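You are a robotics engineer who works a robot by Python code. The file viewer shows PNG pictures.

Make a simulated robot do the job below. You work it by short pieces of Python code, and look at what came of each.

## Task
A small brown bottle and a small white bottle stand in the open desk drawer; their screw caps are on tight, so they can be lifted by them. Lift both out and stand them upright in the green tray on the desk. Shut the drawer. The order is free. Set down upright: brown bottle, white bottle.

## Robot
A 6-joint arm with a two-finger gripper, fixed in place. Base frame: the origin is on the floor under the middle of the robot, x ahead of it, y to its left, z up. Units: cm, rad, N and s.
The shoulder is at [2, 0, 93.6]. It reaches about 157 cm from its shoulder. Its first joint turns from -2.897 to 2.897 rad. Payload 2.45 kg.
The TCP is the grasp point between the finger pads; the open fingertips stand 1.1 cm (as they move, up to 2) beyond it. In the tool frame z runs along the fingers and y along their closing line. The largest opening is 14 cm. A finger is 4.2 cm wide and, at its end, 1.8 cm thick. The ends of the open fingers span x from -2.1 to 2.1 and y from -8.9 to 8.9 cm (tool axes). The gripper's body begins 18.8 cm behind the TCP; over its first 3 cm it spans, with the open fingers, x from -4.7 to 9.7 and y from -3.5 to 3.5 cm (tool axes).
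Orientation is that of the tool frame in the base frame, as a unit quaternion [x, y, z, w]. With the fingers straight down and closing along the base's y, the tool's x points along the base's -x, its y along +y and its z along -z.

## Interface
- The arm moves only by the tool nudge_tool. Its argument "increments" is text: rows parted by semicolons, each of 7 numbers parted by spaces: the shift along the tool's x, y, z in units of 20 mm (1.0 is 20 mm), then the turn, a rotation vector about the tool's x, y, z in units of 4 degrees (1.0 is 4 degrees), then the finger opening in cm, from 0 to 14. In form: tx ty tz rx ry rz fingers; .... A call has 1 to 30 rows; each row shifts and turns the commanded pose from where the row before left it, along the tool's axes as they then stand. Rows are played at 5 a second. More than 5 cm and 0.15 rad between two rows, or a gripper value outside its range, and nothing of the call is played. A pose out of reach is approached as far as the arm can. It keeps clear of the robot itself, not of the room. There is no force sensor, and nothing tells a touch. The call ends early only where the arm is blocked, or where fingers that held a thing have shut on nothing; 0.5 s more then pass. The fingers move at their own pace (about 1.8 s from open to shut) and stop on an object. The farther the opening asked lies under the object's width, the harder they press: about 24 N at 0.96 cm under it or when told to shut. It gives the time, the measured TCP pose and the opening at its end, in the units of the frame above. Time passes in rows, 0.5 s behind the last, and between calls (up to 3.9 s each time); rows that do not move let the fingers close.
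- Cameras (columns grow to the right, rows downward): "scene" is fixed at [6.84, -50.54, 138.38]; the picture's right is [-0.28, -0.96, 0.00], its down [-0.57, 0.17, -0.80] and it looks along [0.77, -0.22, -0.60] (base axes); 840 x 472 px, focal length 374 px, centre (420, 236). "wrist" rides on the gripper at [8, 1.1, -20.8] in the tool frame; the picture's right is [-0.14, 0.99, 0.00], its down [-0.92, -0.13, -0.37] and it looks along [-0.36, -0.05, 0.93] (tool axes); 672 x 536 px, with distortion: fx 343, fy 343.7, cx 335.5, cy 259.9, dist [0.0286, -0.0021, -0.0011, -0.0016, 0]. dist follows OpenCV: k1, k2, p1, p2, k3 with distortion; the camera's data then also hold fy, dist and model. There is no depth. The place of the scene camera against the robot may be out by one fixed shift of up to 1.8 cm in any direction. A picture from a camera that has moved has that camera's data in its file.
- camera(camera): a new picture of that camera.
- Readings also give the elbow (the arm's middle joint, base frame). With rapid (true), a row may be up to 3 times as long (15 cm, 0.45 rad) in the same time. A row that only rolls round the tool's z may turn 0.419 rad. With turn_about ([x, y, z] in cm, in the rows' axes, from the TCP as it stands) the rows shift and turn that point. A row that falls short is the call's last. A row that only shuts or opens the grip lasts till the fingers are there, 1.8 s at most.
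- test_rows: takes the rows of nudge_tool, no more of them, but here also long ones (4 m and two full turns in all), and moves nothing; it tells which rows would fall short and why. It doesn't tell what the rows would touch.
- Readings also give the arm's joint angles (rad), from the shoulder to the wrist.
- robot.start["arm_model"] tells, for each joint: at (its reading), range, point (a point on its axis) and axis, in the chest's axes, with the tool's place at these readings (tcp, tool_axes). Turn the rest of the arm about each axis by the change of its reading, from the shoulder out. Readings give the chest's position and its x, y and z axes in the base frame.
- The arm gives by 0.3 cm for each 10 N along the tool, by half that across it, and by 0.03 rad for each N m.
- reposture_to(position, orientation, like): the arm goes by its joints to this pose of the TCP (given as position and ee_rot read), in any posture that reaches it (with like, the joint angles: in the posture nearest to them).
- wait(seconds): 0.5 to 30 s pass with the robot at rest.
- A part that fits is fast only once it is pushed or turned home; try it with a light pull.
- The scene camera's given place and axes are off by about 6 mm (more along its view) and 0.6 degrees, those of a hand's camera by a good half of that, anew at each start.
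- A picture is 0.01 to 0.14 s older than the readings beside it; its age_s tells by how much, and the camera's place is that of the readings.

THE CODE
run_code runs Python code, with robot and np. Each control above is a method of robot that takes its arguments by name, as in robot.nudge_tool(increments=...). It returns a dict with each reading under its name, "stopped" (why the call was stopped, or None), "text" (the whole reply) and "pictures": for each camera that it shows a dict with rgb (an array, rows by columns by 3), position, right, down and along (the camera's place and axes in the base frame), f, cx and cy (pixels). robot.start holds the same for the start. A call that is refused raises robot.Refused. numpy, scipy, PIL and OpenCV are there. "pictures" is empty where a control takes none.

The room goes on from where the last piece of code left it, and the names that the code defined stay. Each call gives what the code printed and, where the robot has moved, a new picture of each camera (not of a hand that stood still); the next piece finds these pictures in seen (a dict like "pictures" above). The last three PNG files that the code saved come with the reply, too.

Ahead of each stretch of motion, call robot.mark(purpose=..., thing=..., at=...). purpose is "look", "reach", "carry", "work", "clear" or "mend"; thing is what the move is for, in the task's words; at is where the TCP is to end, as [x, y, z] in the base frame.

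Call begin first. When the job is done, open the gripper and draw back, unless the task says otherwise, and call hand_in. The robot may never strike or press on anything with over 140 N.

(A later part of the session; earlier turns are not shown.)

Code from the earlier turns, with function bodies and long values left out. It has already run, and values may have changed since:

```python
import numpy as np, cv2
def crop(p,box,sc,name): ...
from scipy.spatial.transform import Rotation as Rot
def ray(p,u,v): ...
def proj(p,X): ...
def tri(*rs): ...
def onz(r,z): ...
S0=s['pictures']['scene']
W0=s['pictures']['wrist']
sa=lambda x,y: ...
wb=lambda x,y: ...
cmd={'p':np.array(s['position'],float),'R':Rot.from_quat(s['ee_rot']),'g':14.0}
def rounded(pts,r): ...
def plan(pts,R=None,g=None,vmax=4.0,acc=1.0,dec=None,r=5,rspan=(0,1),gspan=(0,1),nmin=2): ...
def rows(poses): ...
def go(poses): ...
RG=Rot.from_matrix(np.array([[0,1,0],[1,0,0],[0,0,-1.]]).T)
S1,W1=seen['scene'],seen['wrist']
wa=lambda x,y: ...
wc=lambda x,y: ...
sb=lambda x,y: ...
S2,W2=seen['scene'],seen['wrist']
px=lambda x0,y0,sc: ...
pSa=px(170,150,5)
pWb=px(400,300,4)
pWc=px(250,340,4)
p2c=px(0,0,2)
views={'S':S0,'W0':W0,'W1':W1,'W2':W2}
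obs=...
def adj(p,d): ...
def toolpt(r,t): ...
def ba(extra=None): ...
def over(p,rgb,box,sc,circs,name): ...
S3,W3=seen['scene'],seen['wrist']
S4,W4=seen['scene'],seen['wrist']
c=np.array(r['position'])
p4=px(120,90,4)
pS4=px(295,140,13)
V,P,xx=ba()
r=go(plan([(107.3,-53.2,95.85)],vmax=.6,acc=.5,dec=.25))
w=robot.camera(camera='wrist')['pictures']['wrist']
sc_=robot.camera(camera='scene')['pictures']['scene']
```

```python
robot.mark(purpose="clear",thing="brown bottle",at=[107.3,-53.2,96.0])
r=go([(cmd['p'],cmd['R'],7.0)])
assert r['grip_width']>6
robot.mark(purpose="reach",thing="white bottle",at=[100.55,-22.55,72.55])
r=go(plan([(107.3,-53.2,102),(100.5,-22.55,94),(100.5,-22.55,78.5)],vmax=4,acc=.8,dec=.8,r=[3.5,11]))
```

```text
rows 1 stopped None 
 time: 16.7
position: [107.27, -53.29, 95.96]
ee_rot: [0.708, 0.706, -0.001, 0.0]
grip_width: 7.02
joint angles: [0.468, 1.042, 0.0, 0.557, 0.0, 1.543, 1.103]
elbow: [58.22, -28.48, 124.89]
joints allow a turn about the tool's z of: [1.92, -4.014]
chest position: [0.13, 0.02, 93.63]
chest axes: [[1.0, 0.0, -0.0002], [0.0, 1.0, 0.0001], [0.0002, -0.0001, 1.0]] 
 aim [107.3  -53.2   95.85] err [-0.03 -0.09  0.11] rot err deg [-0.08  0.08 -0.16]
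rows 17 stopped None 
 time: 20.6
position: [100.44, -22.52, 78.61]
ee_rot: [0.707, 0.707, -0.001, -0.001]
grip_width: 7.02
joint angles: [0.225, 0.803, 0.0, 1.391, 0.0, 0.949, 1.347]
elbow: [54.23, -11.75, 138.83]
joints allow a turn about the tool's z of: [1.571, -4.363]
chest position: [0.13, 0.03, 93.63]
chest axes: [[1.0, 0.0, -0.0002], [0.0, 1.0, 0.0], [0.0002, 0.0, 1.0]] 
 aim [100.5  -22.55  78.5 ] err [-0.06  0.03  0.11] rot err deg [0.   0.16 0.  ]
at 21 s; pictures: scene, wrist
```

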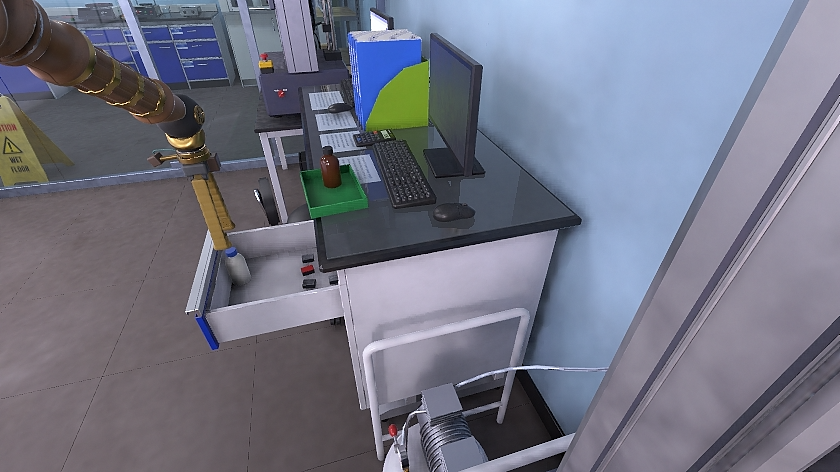

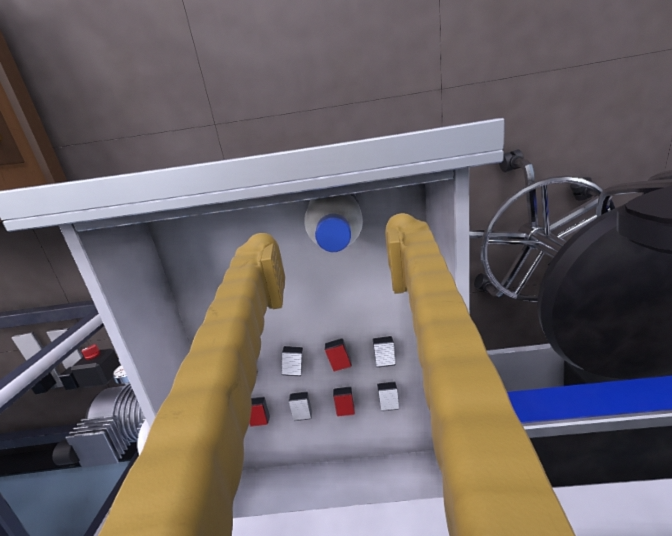

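```python
S5,W5=seen['scene'],seen['wrist']
A5=adj(W5,xx[6:12])
over(A5,W5['rgb'],(260,160,410,290),7,[(P['blue'],72.67,1.4,'yellow')],'a.png')
print(onz(ray(A5,333,234.5),72.67), 'front wall inner top',onz(ray(A5,333,194),71.37))
views['W5']=W5; obs['blue']['W5']=(333,234.3); obs['hFO']['W5']=(503.5,118); obs['hFI']['W5']=(502.5,161); obs['hNI']['W5']=(7,231); obs['red']['W5']=(337.5,357)
V,P,xx=ba()
```

```text
[100.56 -22.65  72.67] front wall inner top [100.98 -19.69  71.37]
cost 17.867809340457175 S [-0.2  -0.29  0.11  0.04  0.19 -0.05] W [0.09 0.03 0.4  0.4  0.02 0.13] pad [ 1.59  2.27 -0.14]
blue [100.55 -22.58  72.73] [0.08 0.15 0.24] {'S': 0.2, 'W0': 0.3, 'W1': 0.4, 'W2': 0.2, 'W3': 0.2, 'W5': 0.2}
brown [ 95.79 -31.41  72.67] [0.08 0.14 0.26] {'S': 0.0, 'W1': 0.2, 'W2': 0.2}
hNO [ 77.29 -15.9   74.38] [0.12 0.16 0.22] {'S': 0.2, 'W0': 0.5, 'W1': 0.6, 'W2': 0.2}
hNI [ 77.21 -18.59  74.32] [0.11 0.15 0.22] {'S': 0.6, 'W0': 0.2, 'W1': 0.5, 'W2': 0.5, 'W5': 0.2}
hFO [112.86 -15.85  74.38] [0.12 0.16 0.22] {'S': 0.2, 'W0': 0.2, 'W1': 0.2, 'W5': 0.1}
hFI [112.91 -18.57  74.33] [0.12 0.16 0.22] {'S': 0.6, 'W0': 0.6, 'W1': 0.2, 'W5': 0.4}
tNLt [ 91.2  -46.2   87.95] [0.08 0.12 0.22] {'S': 0.4, 'W1': 0.2, 'W4': 0.5}
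tNLb [ 91.11 -46.17  85.07] [0.07 0.13 0.22] {'S': 0.4, 'W1': 0.3, 'W2': 0.1}
tFLt [112.95 -44.55  87.96] [0.1  0.14 0.22] {'S': 0.3, 'W1': 0.1, 'W4': 0.3}
tFLb [112.96 -44.55  85.07] [0.1  0.15 0.22] {'W1': 0.3, 'W2': 0.1}
tNRt [ 92.24 -61.04  87.94] [0.11 0.12 0.22] {'S': 1.1, 'W0': 0.3, 'W4': 0.1}
tNRb [ 92.25 -61.02  85.07] [0.14 0.13 0.22] {'S': 0.3, 'W0': 0.3}
red [ 98.32 -41.62  63.01] [0.09 0.14 0.27] {'S': 0.4, 'W1': 0.0, 'W2': 0.3, 'W4': 0.3, 'W5': 0.7}
floorN [ 79.56 -19.89  61.05] [0.26 0.16 0.54] {'W1': 0.5, 'W2': 0.5, 'W3': 0.1}
floorF [110.59 -19.85  61.05] [0.2  0.16 0.54] {'W1': 0.3, 'W2': 1.0, 'W3': 0.4}
wallN [ 78.5  -18.82  71.39] [0.12 0.16 0.23] {'S': 1.1, 'W0': 0.6, 'W1': 0.6, 'W2': 0.4}
tNRfloor [ 92.63 -60.58  85.35] [0.12 0.19 0.27] {'W1': 0.5, 'W4': 0.4}
at 21 s; pictures: a.png
```

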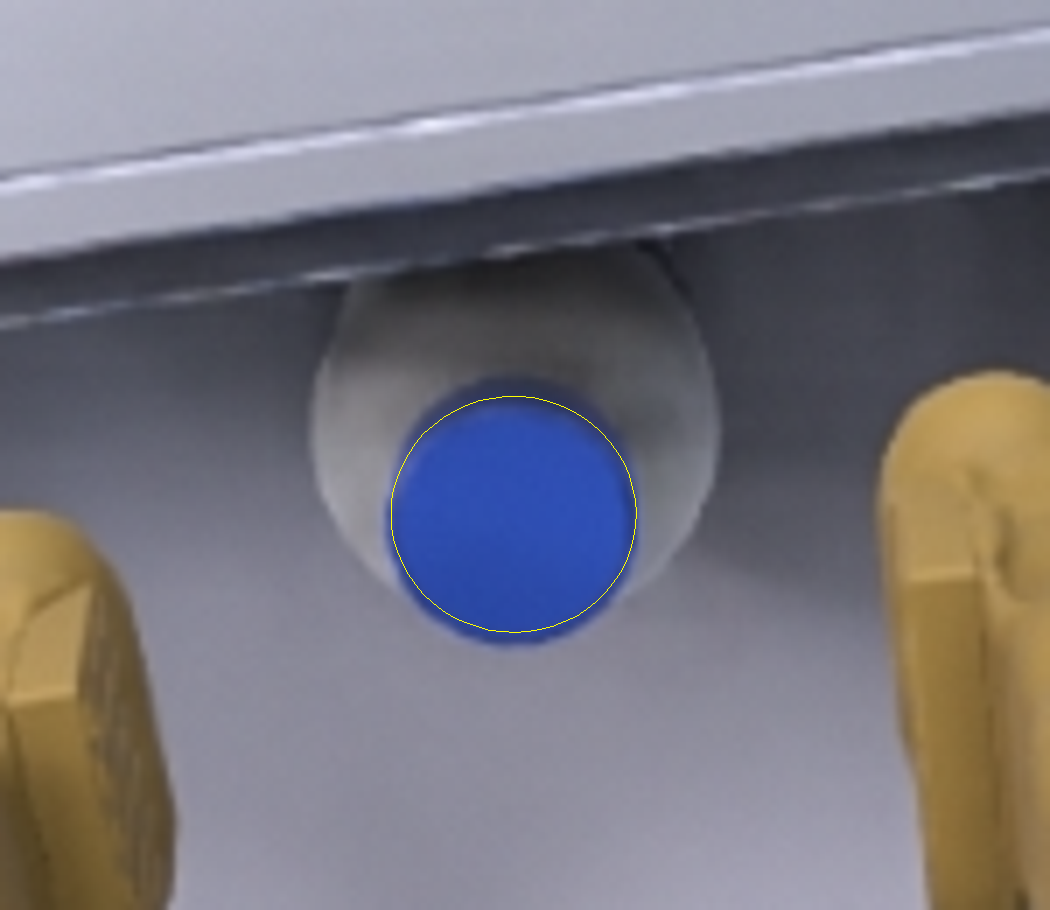

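```python
pl=plan([(100.52,-22.62,72.45)],g=5,vmax=2,acc=.8,dec=.5)
pl.append((pl[-1][0],pl[-1][1],0.0))
r=go(pl)
w=robot.camera(camera='wrist')['pictures']['wrist']; sc_=robot.camera(camera='scene')['pictures']['scene']; W6=w
crop(w,(260,170,410,320),6,'a.png'); crop(np.hstack([S0['rgb'][215:300,200:270],sc_['rgb'][215:300,200:270]]),(0,0,140,85),10,'b.png'); print(w['position'])
```

```text
rows 7 stopped None 
 time: 23.1
position: [100.56, -22.67, 72.51]
ee_rot: [0.707, 0.707, -0.001, -0.001]
grip_width: 2.85
joint angles: [0.225, 0.852, 0.0, 1.414, 0.0, 0.878, 1.347]
elbow: [56.08, -12.51, 136.14]
joints allow a turn about the tool's z of: [1.571, -4.363]
chest position: [0.13, 0.03, 93.63]
chest axes: [[1.0, 0.0, -0.0001], [0.0, 1.0, 0.0], [0.0001, 0.0, 1.0]] 
 aim [100.52 -22.62  72.45] err [ 0.04 -0.05  0.06] rot err deg [0.   0.16 0.  ]
[101.8  -14.65  93.26]
at 23 s; pictures: scene, wrist, a.png, b.png
```

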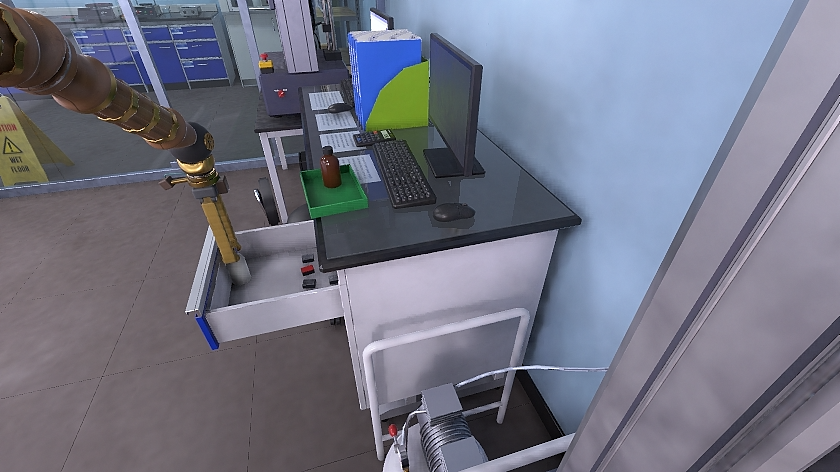

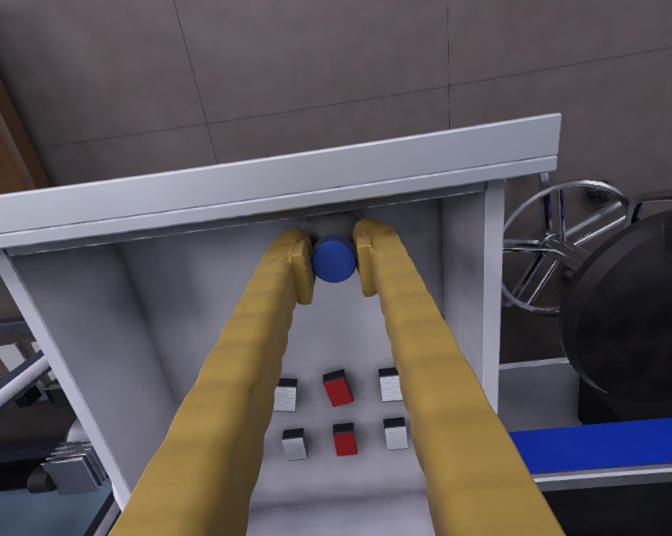

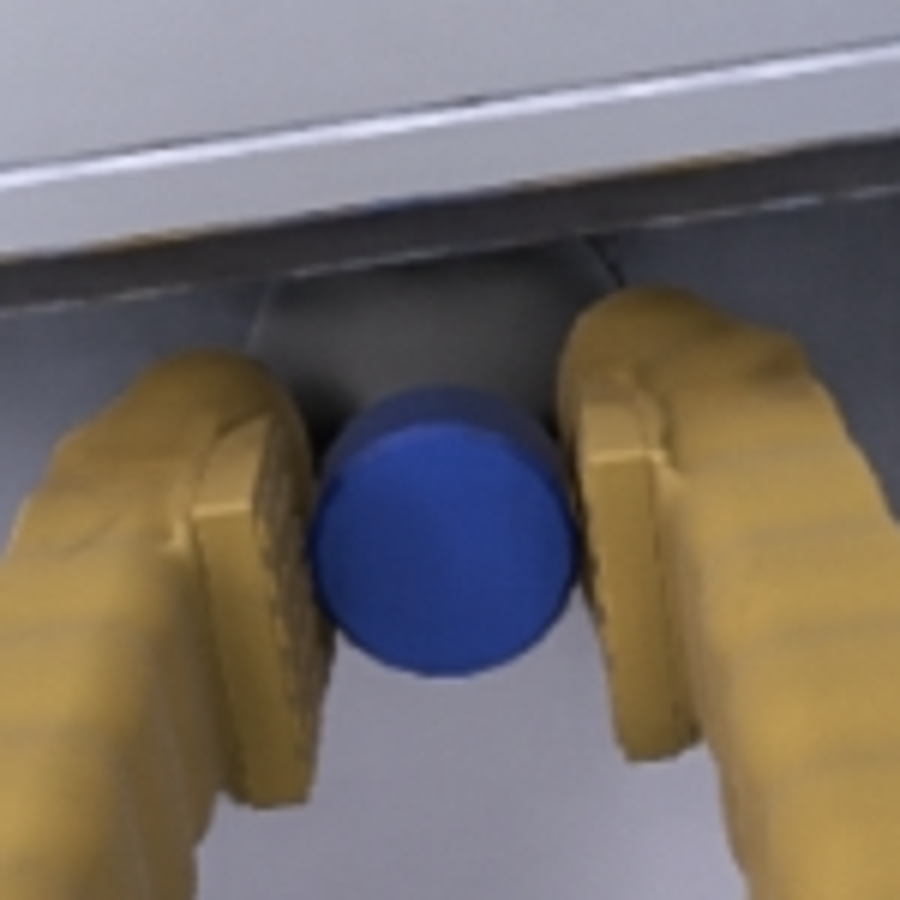

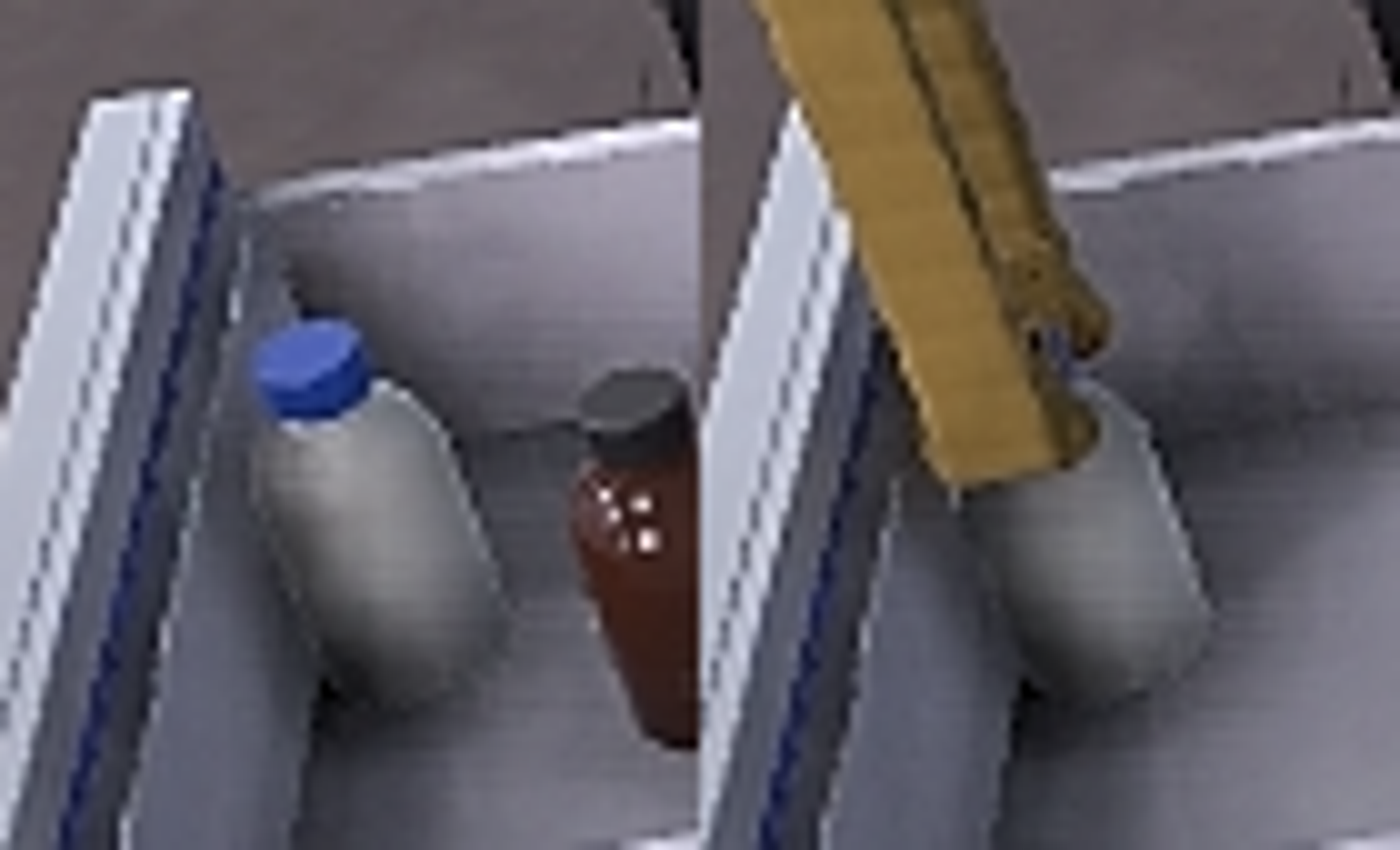

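```python
robot.mark(purpose="carry",thing="white bottle",at=[97.7,-53.8,96.3])
r=go(plan([(100.2,-27,103.2),(97.7,-53.8,103.2),(97.7,-53.8,97.7)],vmax=3.2,acc=.6,dec=.5,r=[13,4]))
w=robot.camera(camera='wrist')['pictures']['wrist']; sc_=robot.camera(camera='scene')['pictures']['scene']; W7=w
c=np.array(r['position'])
crop(np.hstack([W6['rgb'][170:320,270:400],w['rgb'][170:320,270:400]]),(0,0,260,150),5,'a.png')
over(V['S'],sc_['rgb'],(295,140,375,225),11,[(c,c[2]-10.9,2.65,'yellow'),(c,85.45,2.65,'cyan')],'b.png')
```

```text
rows 24 stopped None 
 time: 28.4
position: [97.77, -53.91, 97.79]
ee_rot: [0.707, 0.707, -0.001, -0.001]
grip_width: 2.85
joint angles: [0.513, 0.834, 0.0, 0.953, 0.0, 1.354, 1.059]
elbow: [50.02, -26.79, 137.14]
joints allow a turn about the tool's z of: [1.92, -4.014]
chest position: [0.13, 0.02, 93.63]
chest axes: [[1.0, 0.0, -0.0002], [0.0, 1.0, 0.0001], [0.0002, -0.0001, 1.0]] 
 aim [ 97.7 -53.8  97.7] err [ 0.07 -0.11  0.09] rot err deg [0.   0.16 0.  ]
at 28 s; pictures: scene, wrist, a.png, b.png
```

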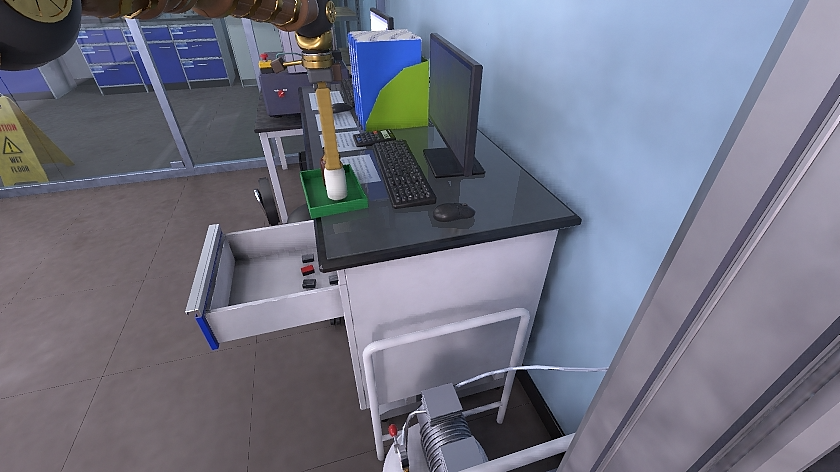

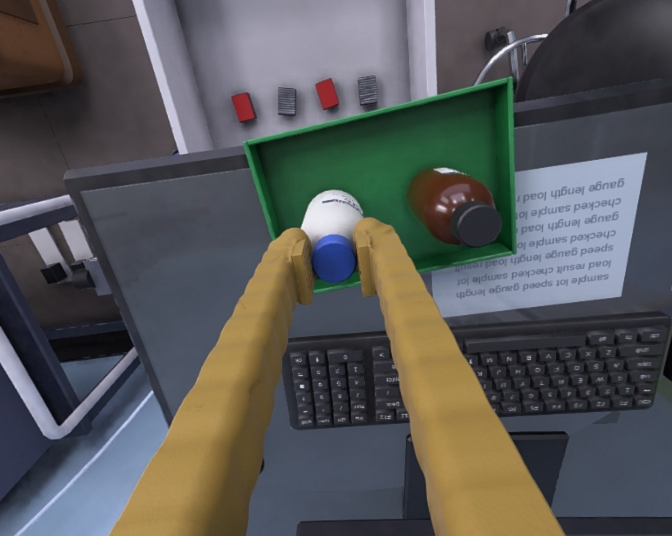

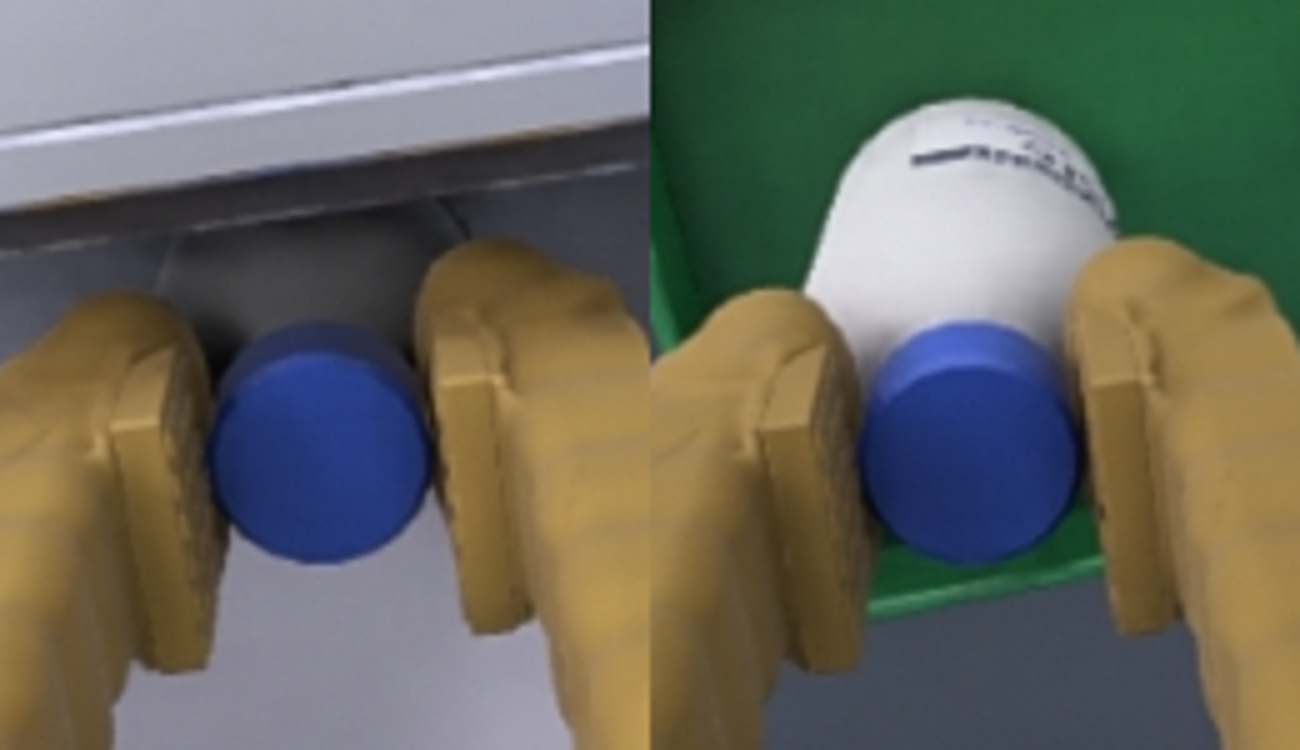

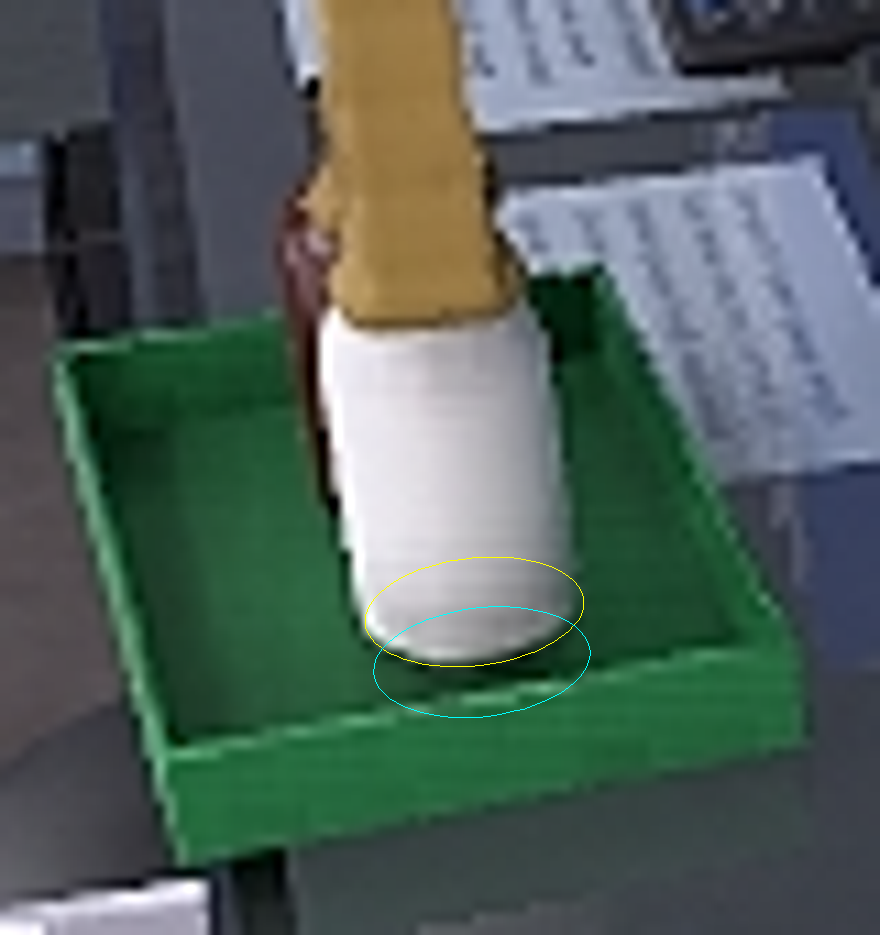

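```python
r=go(plan([(97.7,-53.8,96.07)],vmax=.6,acc=.5,dec=.25))
crop(S0,(300,240,400,430),6,'a.png')
crop(W1,(150,270,672,440),2.6,'b.png')
crop(W0,(400,290,500,420),8,'c.png')
```

```text
rows 5 stopped None 
 time: 29.4
position: [97.68, -53.87, 96.44]
ee_rot: [0.707, 0.707, -0.001, -0.001]
grip_width: 2.85
joint angles: [0.513, 0.84, 0.0, 0.974, 0.0, 1.332, 1.059]
elbow: [50.08, -27.04, 136.67]
joints allow a turn about the tool's z of: [1.92, -4.014]
chest position: [0.13, 0.02, 93.63]
chest axes: [[1.0, 0.0, -0.0001], [0.0, 1.0, 0.0001], [0.0001, -0.0001, 1.0]] 
 aim [ 97.7  -53.8   96.07] err [-0.02 -0.07  0.37] rot err deg [0.   0.16 0.  ]
at 29 s; pictures: scene, wrist, a.png, b.png, c.png
```

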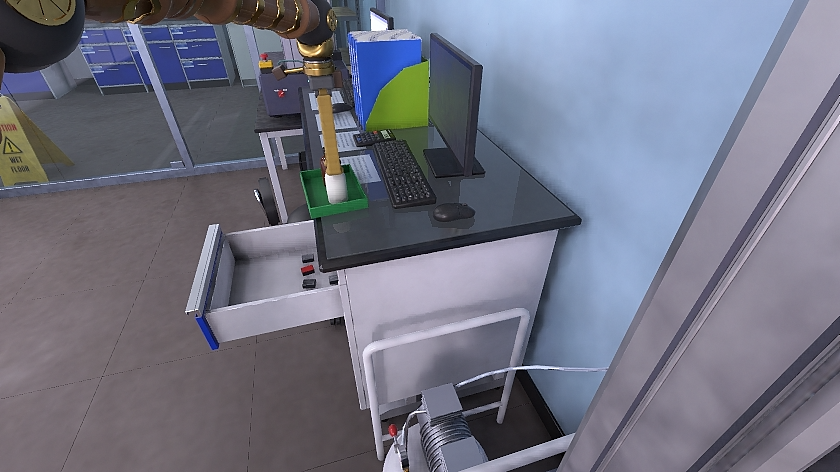

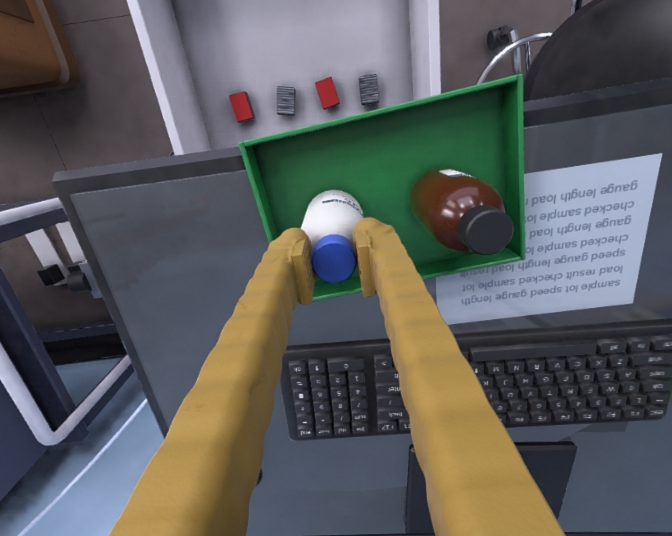

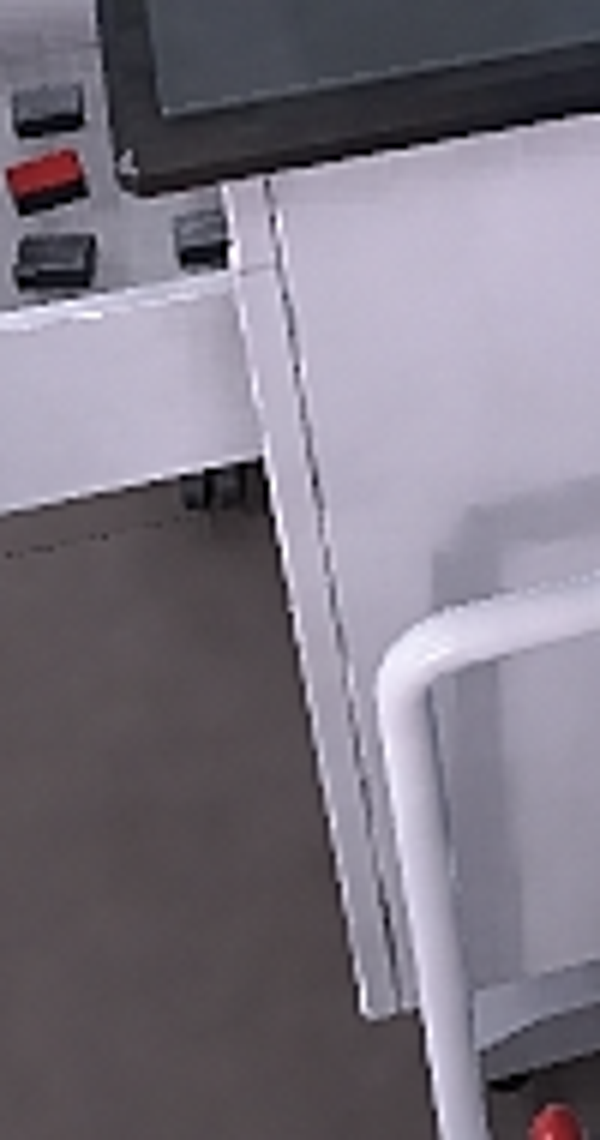

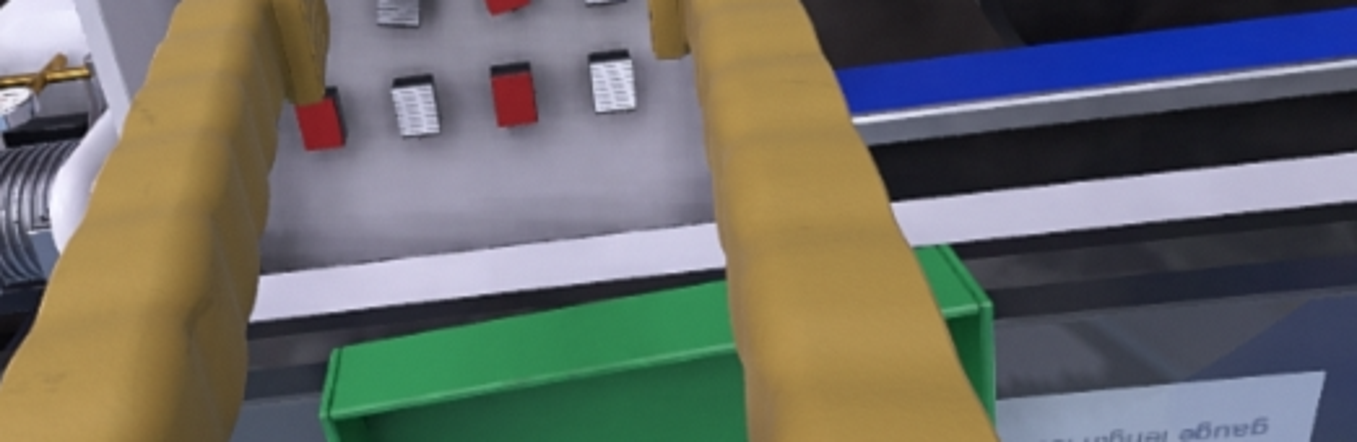

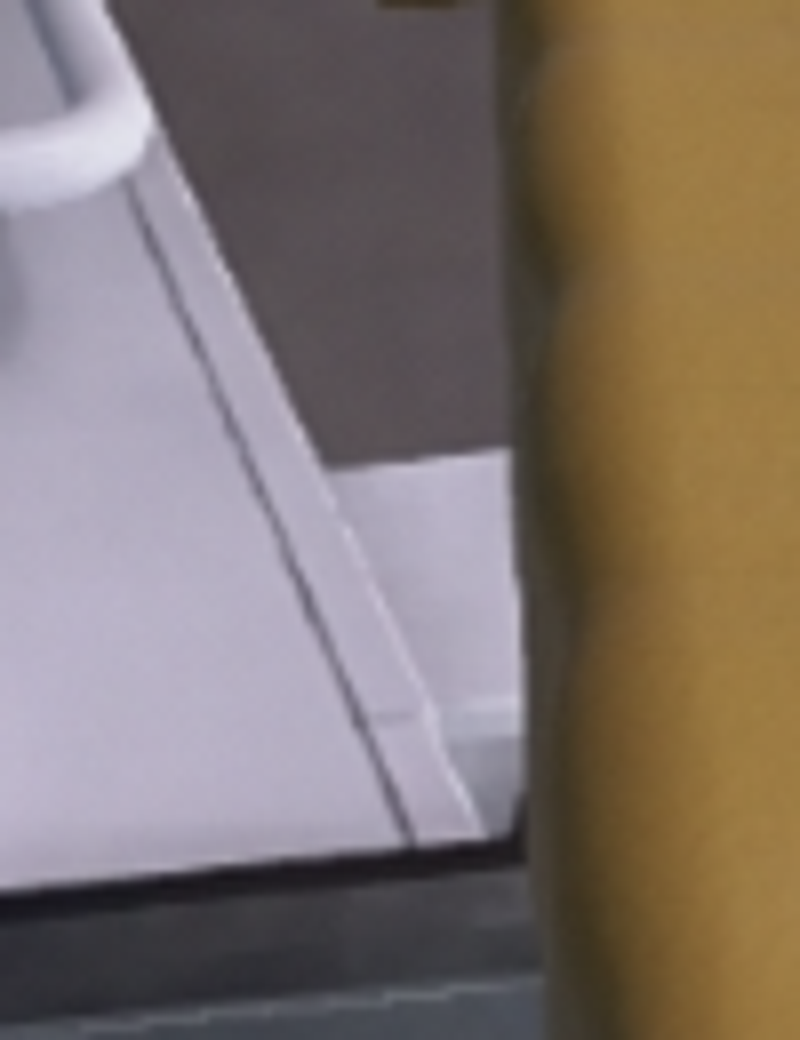

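```python
qa=px(300,240,6);qc=px(400,290,8);qb=px(150,270,2.6)
print('frame front joint',*tri(ray(V['S'],*qa(236,274)),ray(V['W0'],*qc(433,712))))
print('frame back joint',*tri(ray(V['S'],*qa(280,266)),ray(V['W0'],*qc(359,720))))
print('front bottom outer',*tri(ray(V['S'],*pSa(213,998)),ray(V['W0'],*pWb(692,114))))
print('front bottom inner',*tri(ray(V['S'],*pSa(243,993)),ray(V['W0'],*pWb(668,118))))
print('front top outer',*tri(ray(V['S'],*pSa(128,838)),ray(V['W0'],*pWb(842,241))))
print('handle lip low',*tri(ray(V['S'],*pSa(86,824)),ray(V['W0'],*pWb(893,254))))
def liney(rs):
    A=[];b=[]
    for o,d in rs: n=np.array([d[2],-d[1]]);n/=np.linalg.norm(n);A.append(n);b.append(n@o[1:])
    return np.linalg.lstsq(np.array(A),np.array(b),rcond=None)[0]
A6=adj(W6,xx[6:12])
def edge(p,rgb,u,v0,v1):
    col=rgb[v0:v1,u-2:u+3].astype(float).mean(1); m=np.where(col[:,2]-col[:,0]>70)[0]
    return ray(p,u,v0+m[0]-.5),ray(p,u,v0+m[-1]+.5)
E=[edge(V['W1'],W1['rgb'],560,270,340),edge(V['W2'],W2['rgb'],600,300,380),edge(V['W3'],W3['rgb'],630,340,420),edge(V['W5'],W5['rgb'],600,360,440),edge(A6,W6['rgb'],600,400,490)]
print('neighbour blue bottom y,z',liney([e[0] for e in E]),'handle low edge',liney([e[1] for e in E]))
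print('rail bottom',liney([ray(V['W1'],*qb(500,249)),ray(V['W2'],*p2c(680,871)),ray(V['W3'],340,512),ray(V['W5'],340,507)]))
crop(W0,(560,320,640,390),14,'a.png'); crop(S0,(175,290,235,360),14,'b.png'); crop(W2,(500,290,672,480),6,'c.png')
```

```text
frame front joint [ 75.31 -50.2   75.03] [0.03, 0.03]
frame back joint [ 75.62 -51.97  74.7 ] [0.04, 0.04]
front bottom outer [ 77.67 -17.03  59.67] [0.02, 0.02]
front bottom inner [ 77.89 -18.29  59.41] [0.04, 0.04]
front top outer [ 77.8  -16.96  71.5 ] [0.0, 0.0]
handle lip low [ 77.33 -15.88  73.31] [0.0, 0.0]
neighbour blue bottom y,z [-49.8   63.22] handle low edge [-49.72  68.25]
rail bottom [-50.2   75.44]
at 29 s; pictures: a.png, b.png, c.png
```

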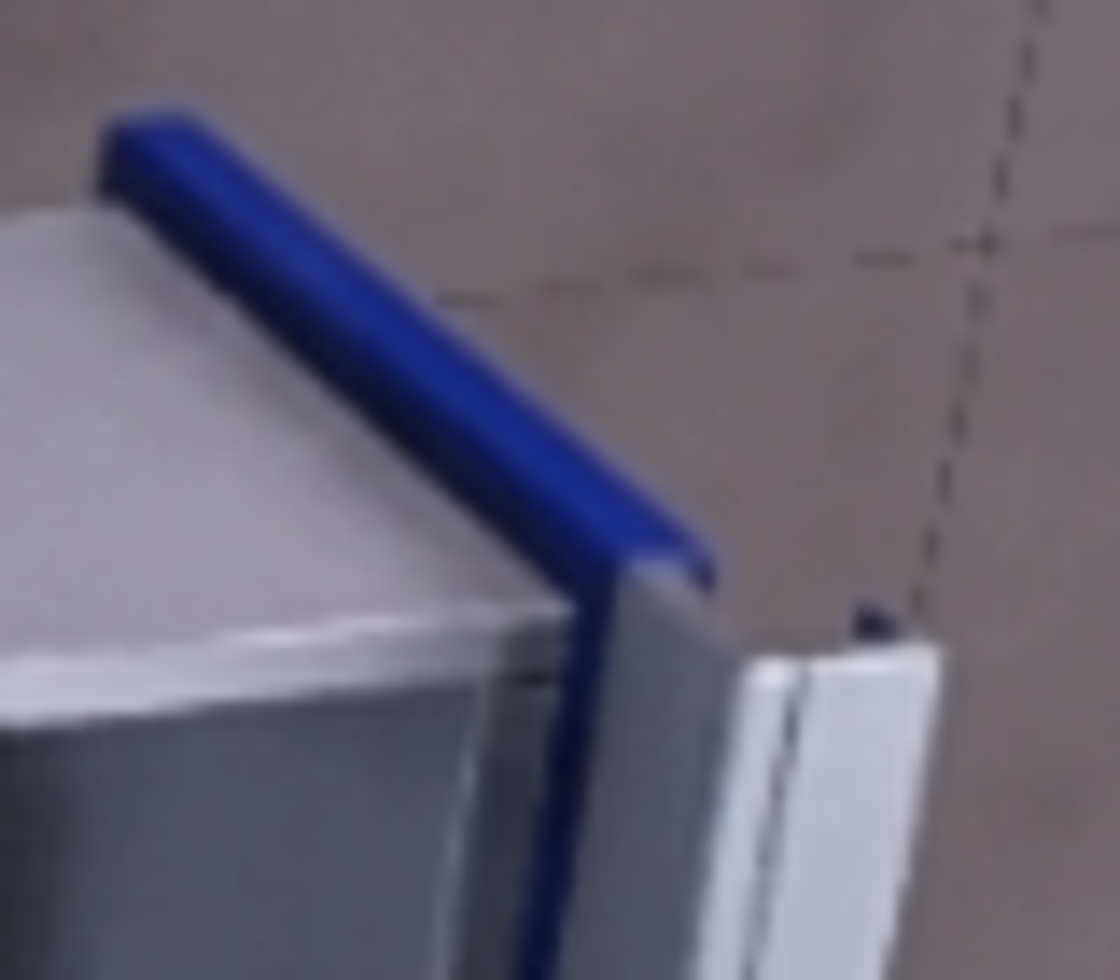

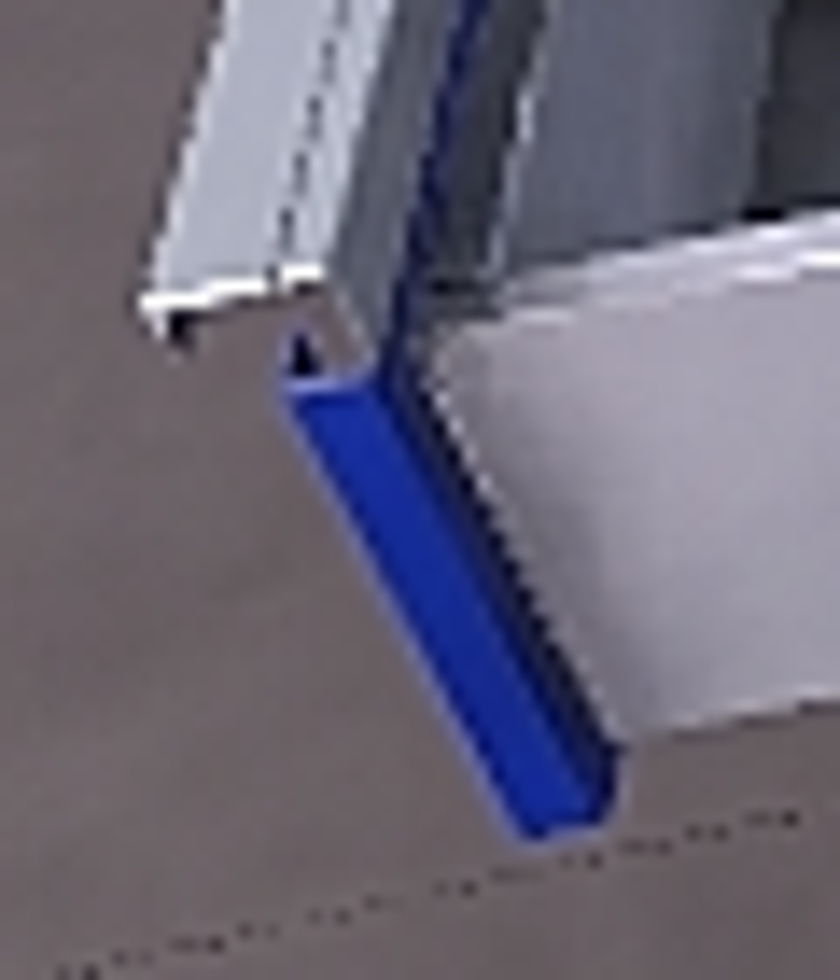

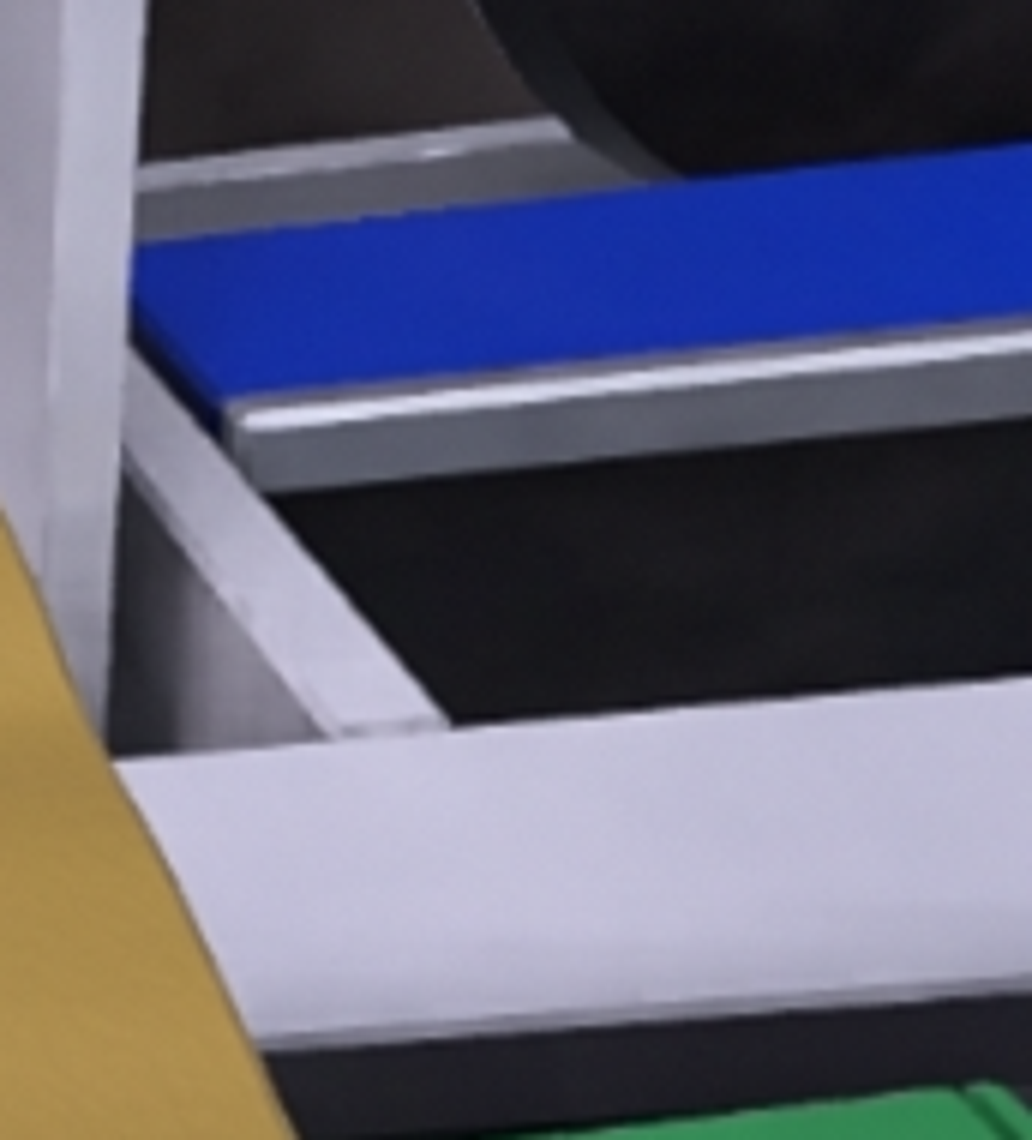

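```python
RP=Rot.from_euler('x',-40,degrees=True)*RG
print(RP.as_matrix().T)
g0=cmd['g'];cmd['g']=6.0
pl=plan([(97.7,-53.8,102.5),(95,-9.5,92),(95,-10.5,66.5),(95,-13.3,66.5)],R=RP,vmax=4,acc=.8,dec=.6,r=[3.5,13,4],rspan=(.15,.75))
cmd['g']=g0
print(len(pl))
d=RP.inv().apply([0,-35,0])/2
print(robot.test_rows(increments=rows(pl)+'; %.3f %.3f %.3f 0 0 0 6'%tuple(d))['text'])
for p,R,g in pl: print(p,round(np.degrees((R*RG.inv()).magnitude())))
```

```text
[[ 0.    0.77 -0.64]
 [ 1.    0.    0.  ]
 [ 0.   -0.64 -0.77]]
24
every row is in reach
[ 97.7  -53.8   96.63] 0
[ 97.7  -53.8   97.97] 0
[ 97.69 -53.69 100.11] 0
[ 97.57 -51.65 101.84] 0
[ 97.35 -48.01 101.13] 0
[ 97.11 -44.16 100.21] 3
[ 96.88 -40.31  99.3 ] 7
[ 96.64 -36.46  98.39] 10
[ 96.41 -32.61  97.48] 14
[ 96.17 -28.76  96.56] 18
[ 95.94 -24.9   95.65] 21
[ 95.7  -21.06  94.71] 25
[ 95.48 -17.37  93.29] 28
[ 95.28 -14.14  91.03] 32
[ 95.12 -11.73  87.91] 36
[ 95.03 -10.38  84.2 ] 39
[95.   -9.99 80.26] 40
[ 95.   -10.12  76.3 ] 40
[ 95.   -10.25  72.92] 40
[ 95.   -10.36  70.12] 40
[ 95.   -10.87  67.99] 40
[ 95.   -11.93  66.82] 40
[ 95.   -12.88  66.53] 40
[ 95.  -13.3  66.5] 40
at 29 s; pictures: scene, wrist
```

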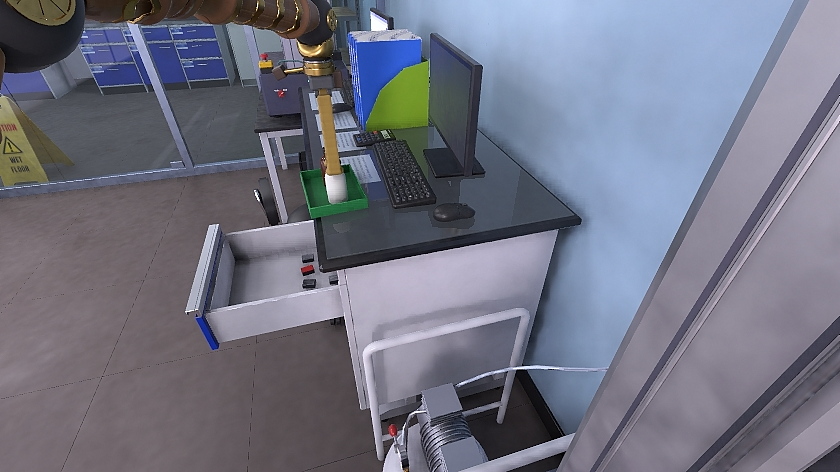

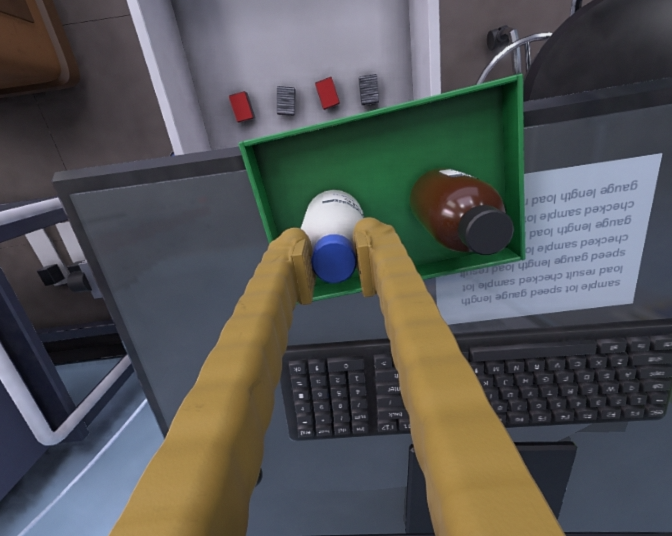

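```python
robot.mark(purpose="clear",thing="white bottle",at=[97.7,-53.8,96.2])
r=go([(cmd['p'],cmd['R'],6.0)])
assert r['grip_width']>5.5
robot.mark(purpose="reach",thing="drawer",at=[95,-13.3,66.6])
r=go(pl)
```

```text
rows 1 stopped None 
 time: 30.4
position: [97.65, -53.88, 96.26]
ee_rot: [0.707, 0.707, -0.001, -0.001]
grip_width: 6.04
joint angles: [0.513, 0.84, 0.0, 0.974, 0.0, 1.33, 1.059]
elbow: [50.08, -27.04, 136.67]
joints allow a turn about the tool's z of: [1.92, -4.014]
chest position: [0.13, 0.02, 93.63]
chest axes: [[1.0, 0.0, -0.0001], [0.0, 1.0, 0.0001], [0.0001, -0.0001, 1.0]] 
 aim [ 97.7  -53.8   96.07] err [-0.05 -0.08  0.19] rot err deg [0.   0.16 0.  ]
rows 24 stopped None 
 time: 35.5
position: [95.0, -13.36, 66.56]
ee_rot: [0.665, 0.664, -0.243, 0.241]
grip_width: 6.04
joint angles: [-0.079, 0.901, 0.0, 1.628, -0.925, 0.93, 2.344]
elbow: [59.66, 4.89, 133.25]
joints allow a turn about the tool's z of: [0.524, -5.236]
chest position: [0.13, 0.03, 93.63]
chest axes: [[1.0, 0.0, -0.0001], [0.0, 1.0, 0.0], [0.0001, 0.0, 1.0]] 
 aim [ 95.  -13.3  66.5] err [ 0.   -0.06  0.06] rot err deg [-0.02  0.12 -0.13]
at 36 s; pictures: scene, wrist
```

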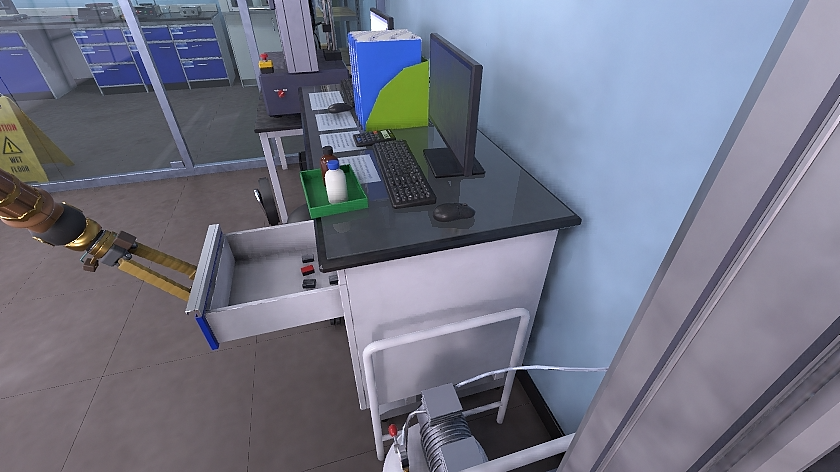

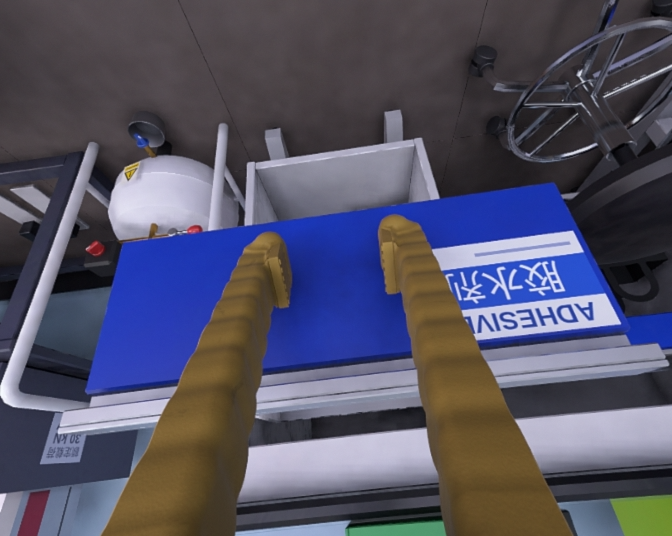

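```python
W8=seen['wrist']; A8=adj(W8,xx[6:12])
print('face corners',proj(A8,[[77.5,-17,59.6],[112.7,-17,59.6]]))
robot.mark(purpose="work",thing="drawer",at=[95,-47.8,66.6])
r=go(plan([(95,-46.7,66.5)],vmax=2.0,acc=.25,dec=.25))
```

```text
face corners [[125.43 235.83]
 [549.82 176.87]]
rows 25 stopped None 
 time: 40.8
position: [95.18, -46.62, 66.74]
ee_rot: [0.664, 0.665, -0.241, 0.242]
grip_width: 6.0
joint angles: [0.274, 0.93, 0.0, 1.548, -1.075, 0.78, 2.14]
elbow: [58.91, -15.89, 131.69]
joints allow a turn about the tool's z of: [0.873, -5.061]
chest position: [0.13, 0.03, 93.63]
chest axes: [[1.0, 0.0, -0.0002], [0.0, 1.0, 0.0], [0.0002, 0.0, 1.0]] 
 aim [ 95.  -46.7  66.5] err [0.18 0.08 0.24] rot err deg [ 0.05 -0.05  0.1 ]
at 41 s; pictures: scene, wrist
```

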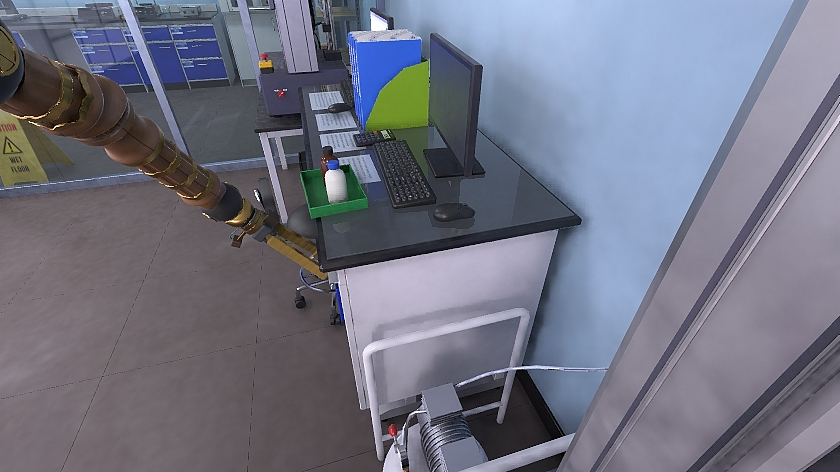

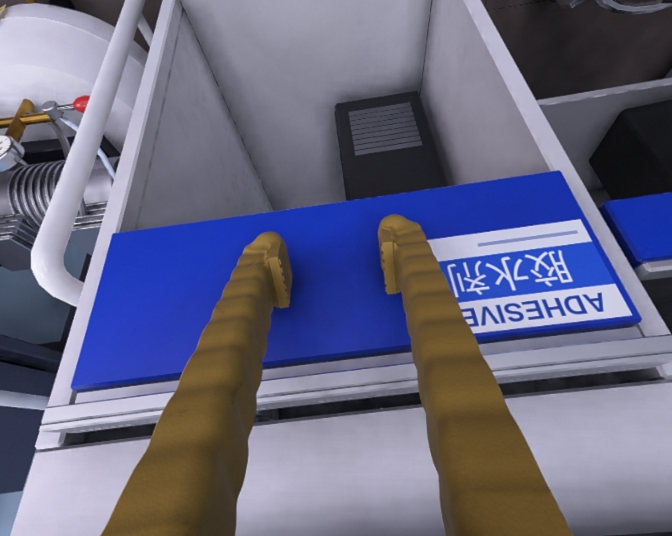

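```python
W9=seen['wrist']; A9=adj(W9,xx[6:12]); S9=seen['scene']
def face(A,a,b,w=None):
    (o,d1),(_,d2)=ray(A,*a),ray(A,*b)
    d1=d1/np.linalg.norm(d1[1:]);d2=d2/np.linalg.norm(d2[1:]); t=w/(d2[0]-d1[0]); return o+t*d1,o+t*d2
print(face(A8,(121.5,243),(554,183),35.6),face(A9,(112,233.5),(560.5,171),35.6))
print(face(A8,(57,433),(669,367),35.6))
crop(S9,(290,230,370,340),9,'a.png'); crop(W9,(20,330,160,470),7,'b.png')
```

```text
(array([ 77.23, -17.09,  60.22]), array([112.83, -17.08,  60.19])) (array([ 77.43, -49.21,  60.27]), array([113.03, -49.19,  60.24]))
(array([ 77.25, -15.89,  74.49]), array([112.85, -15.9 ,  74.61]))
at 41 s; pictures: a.png, b.png
```

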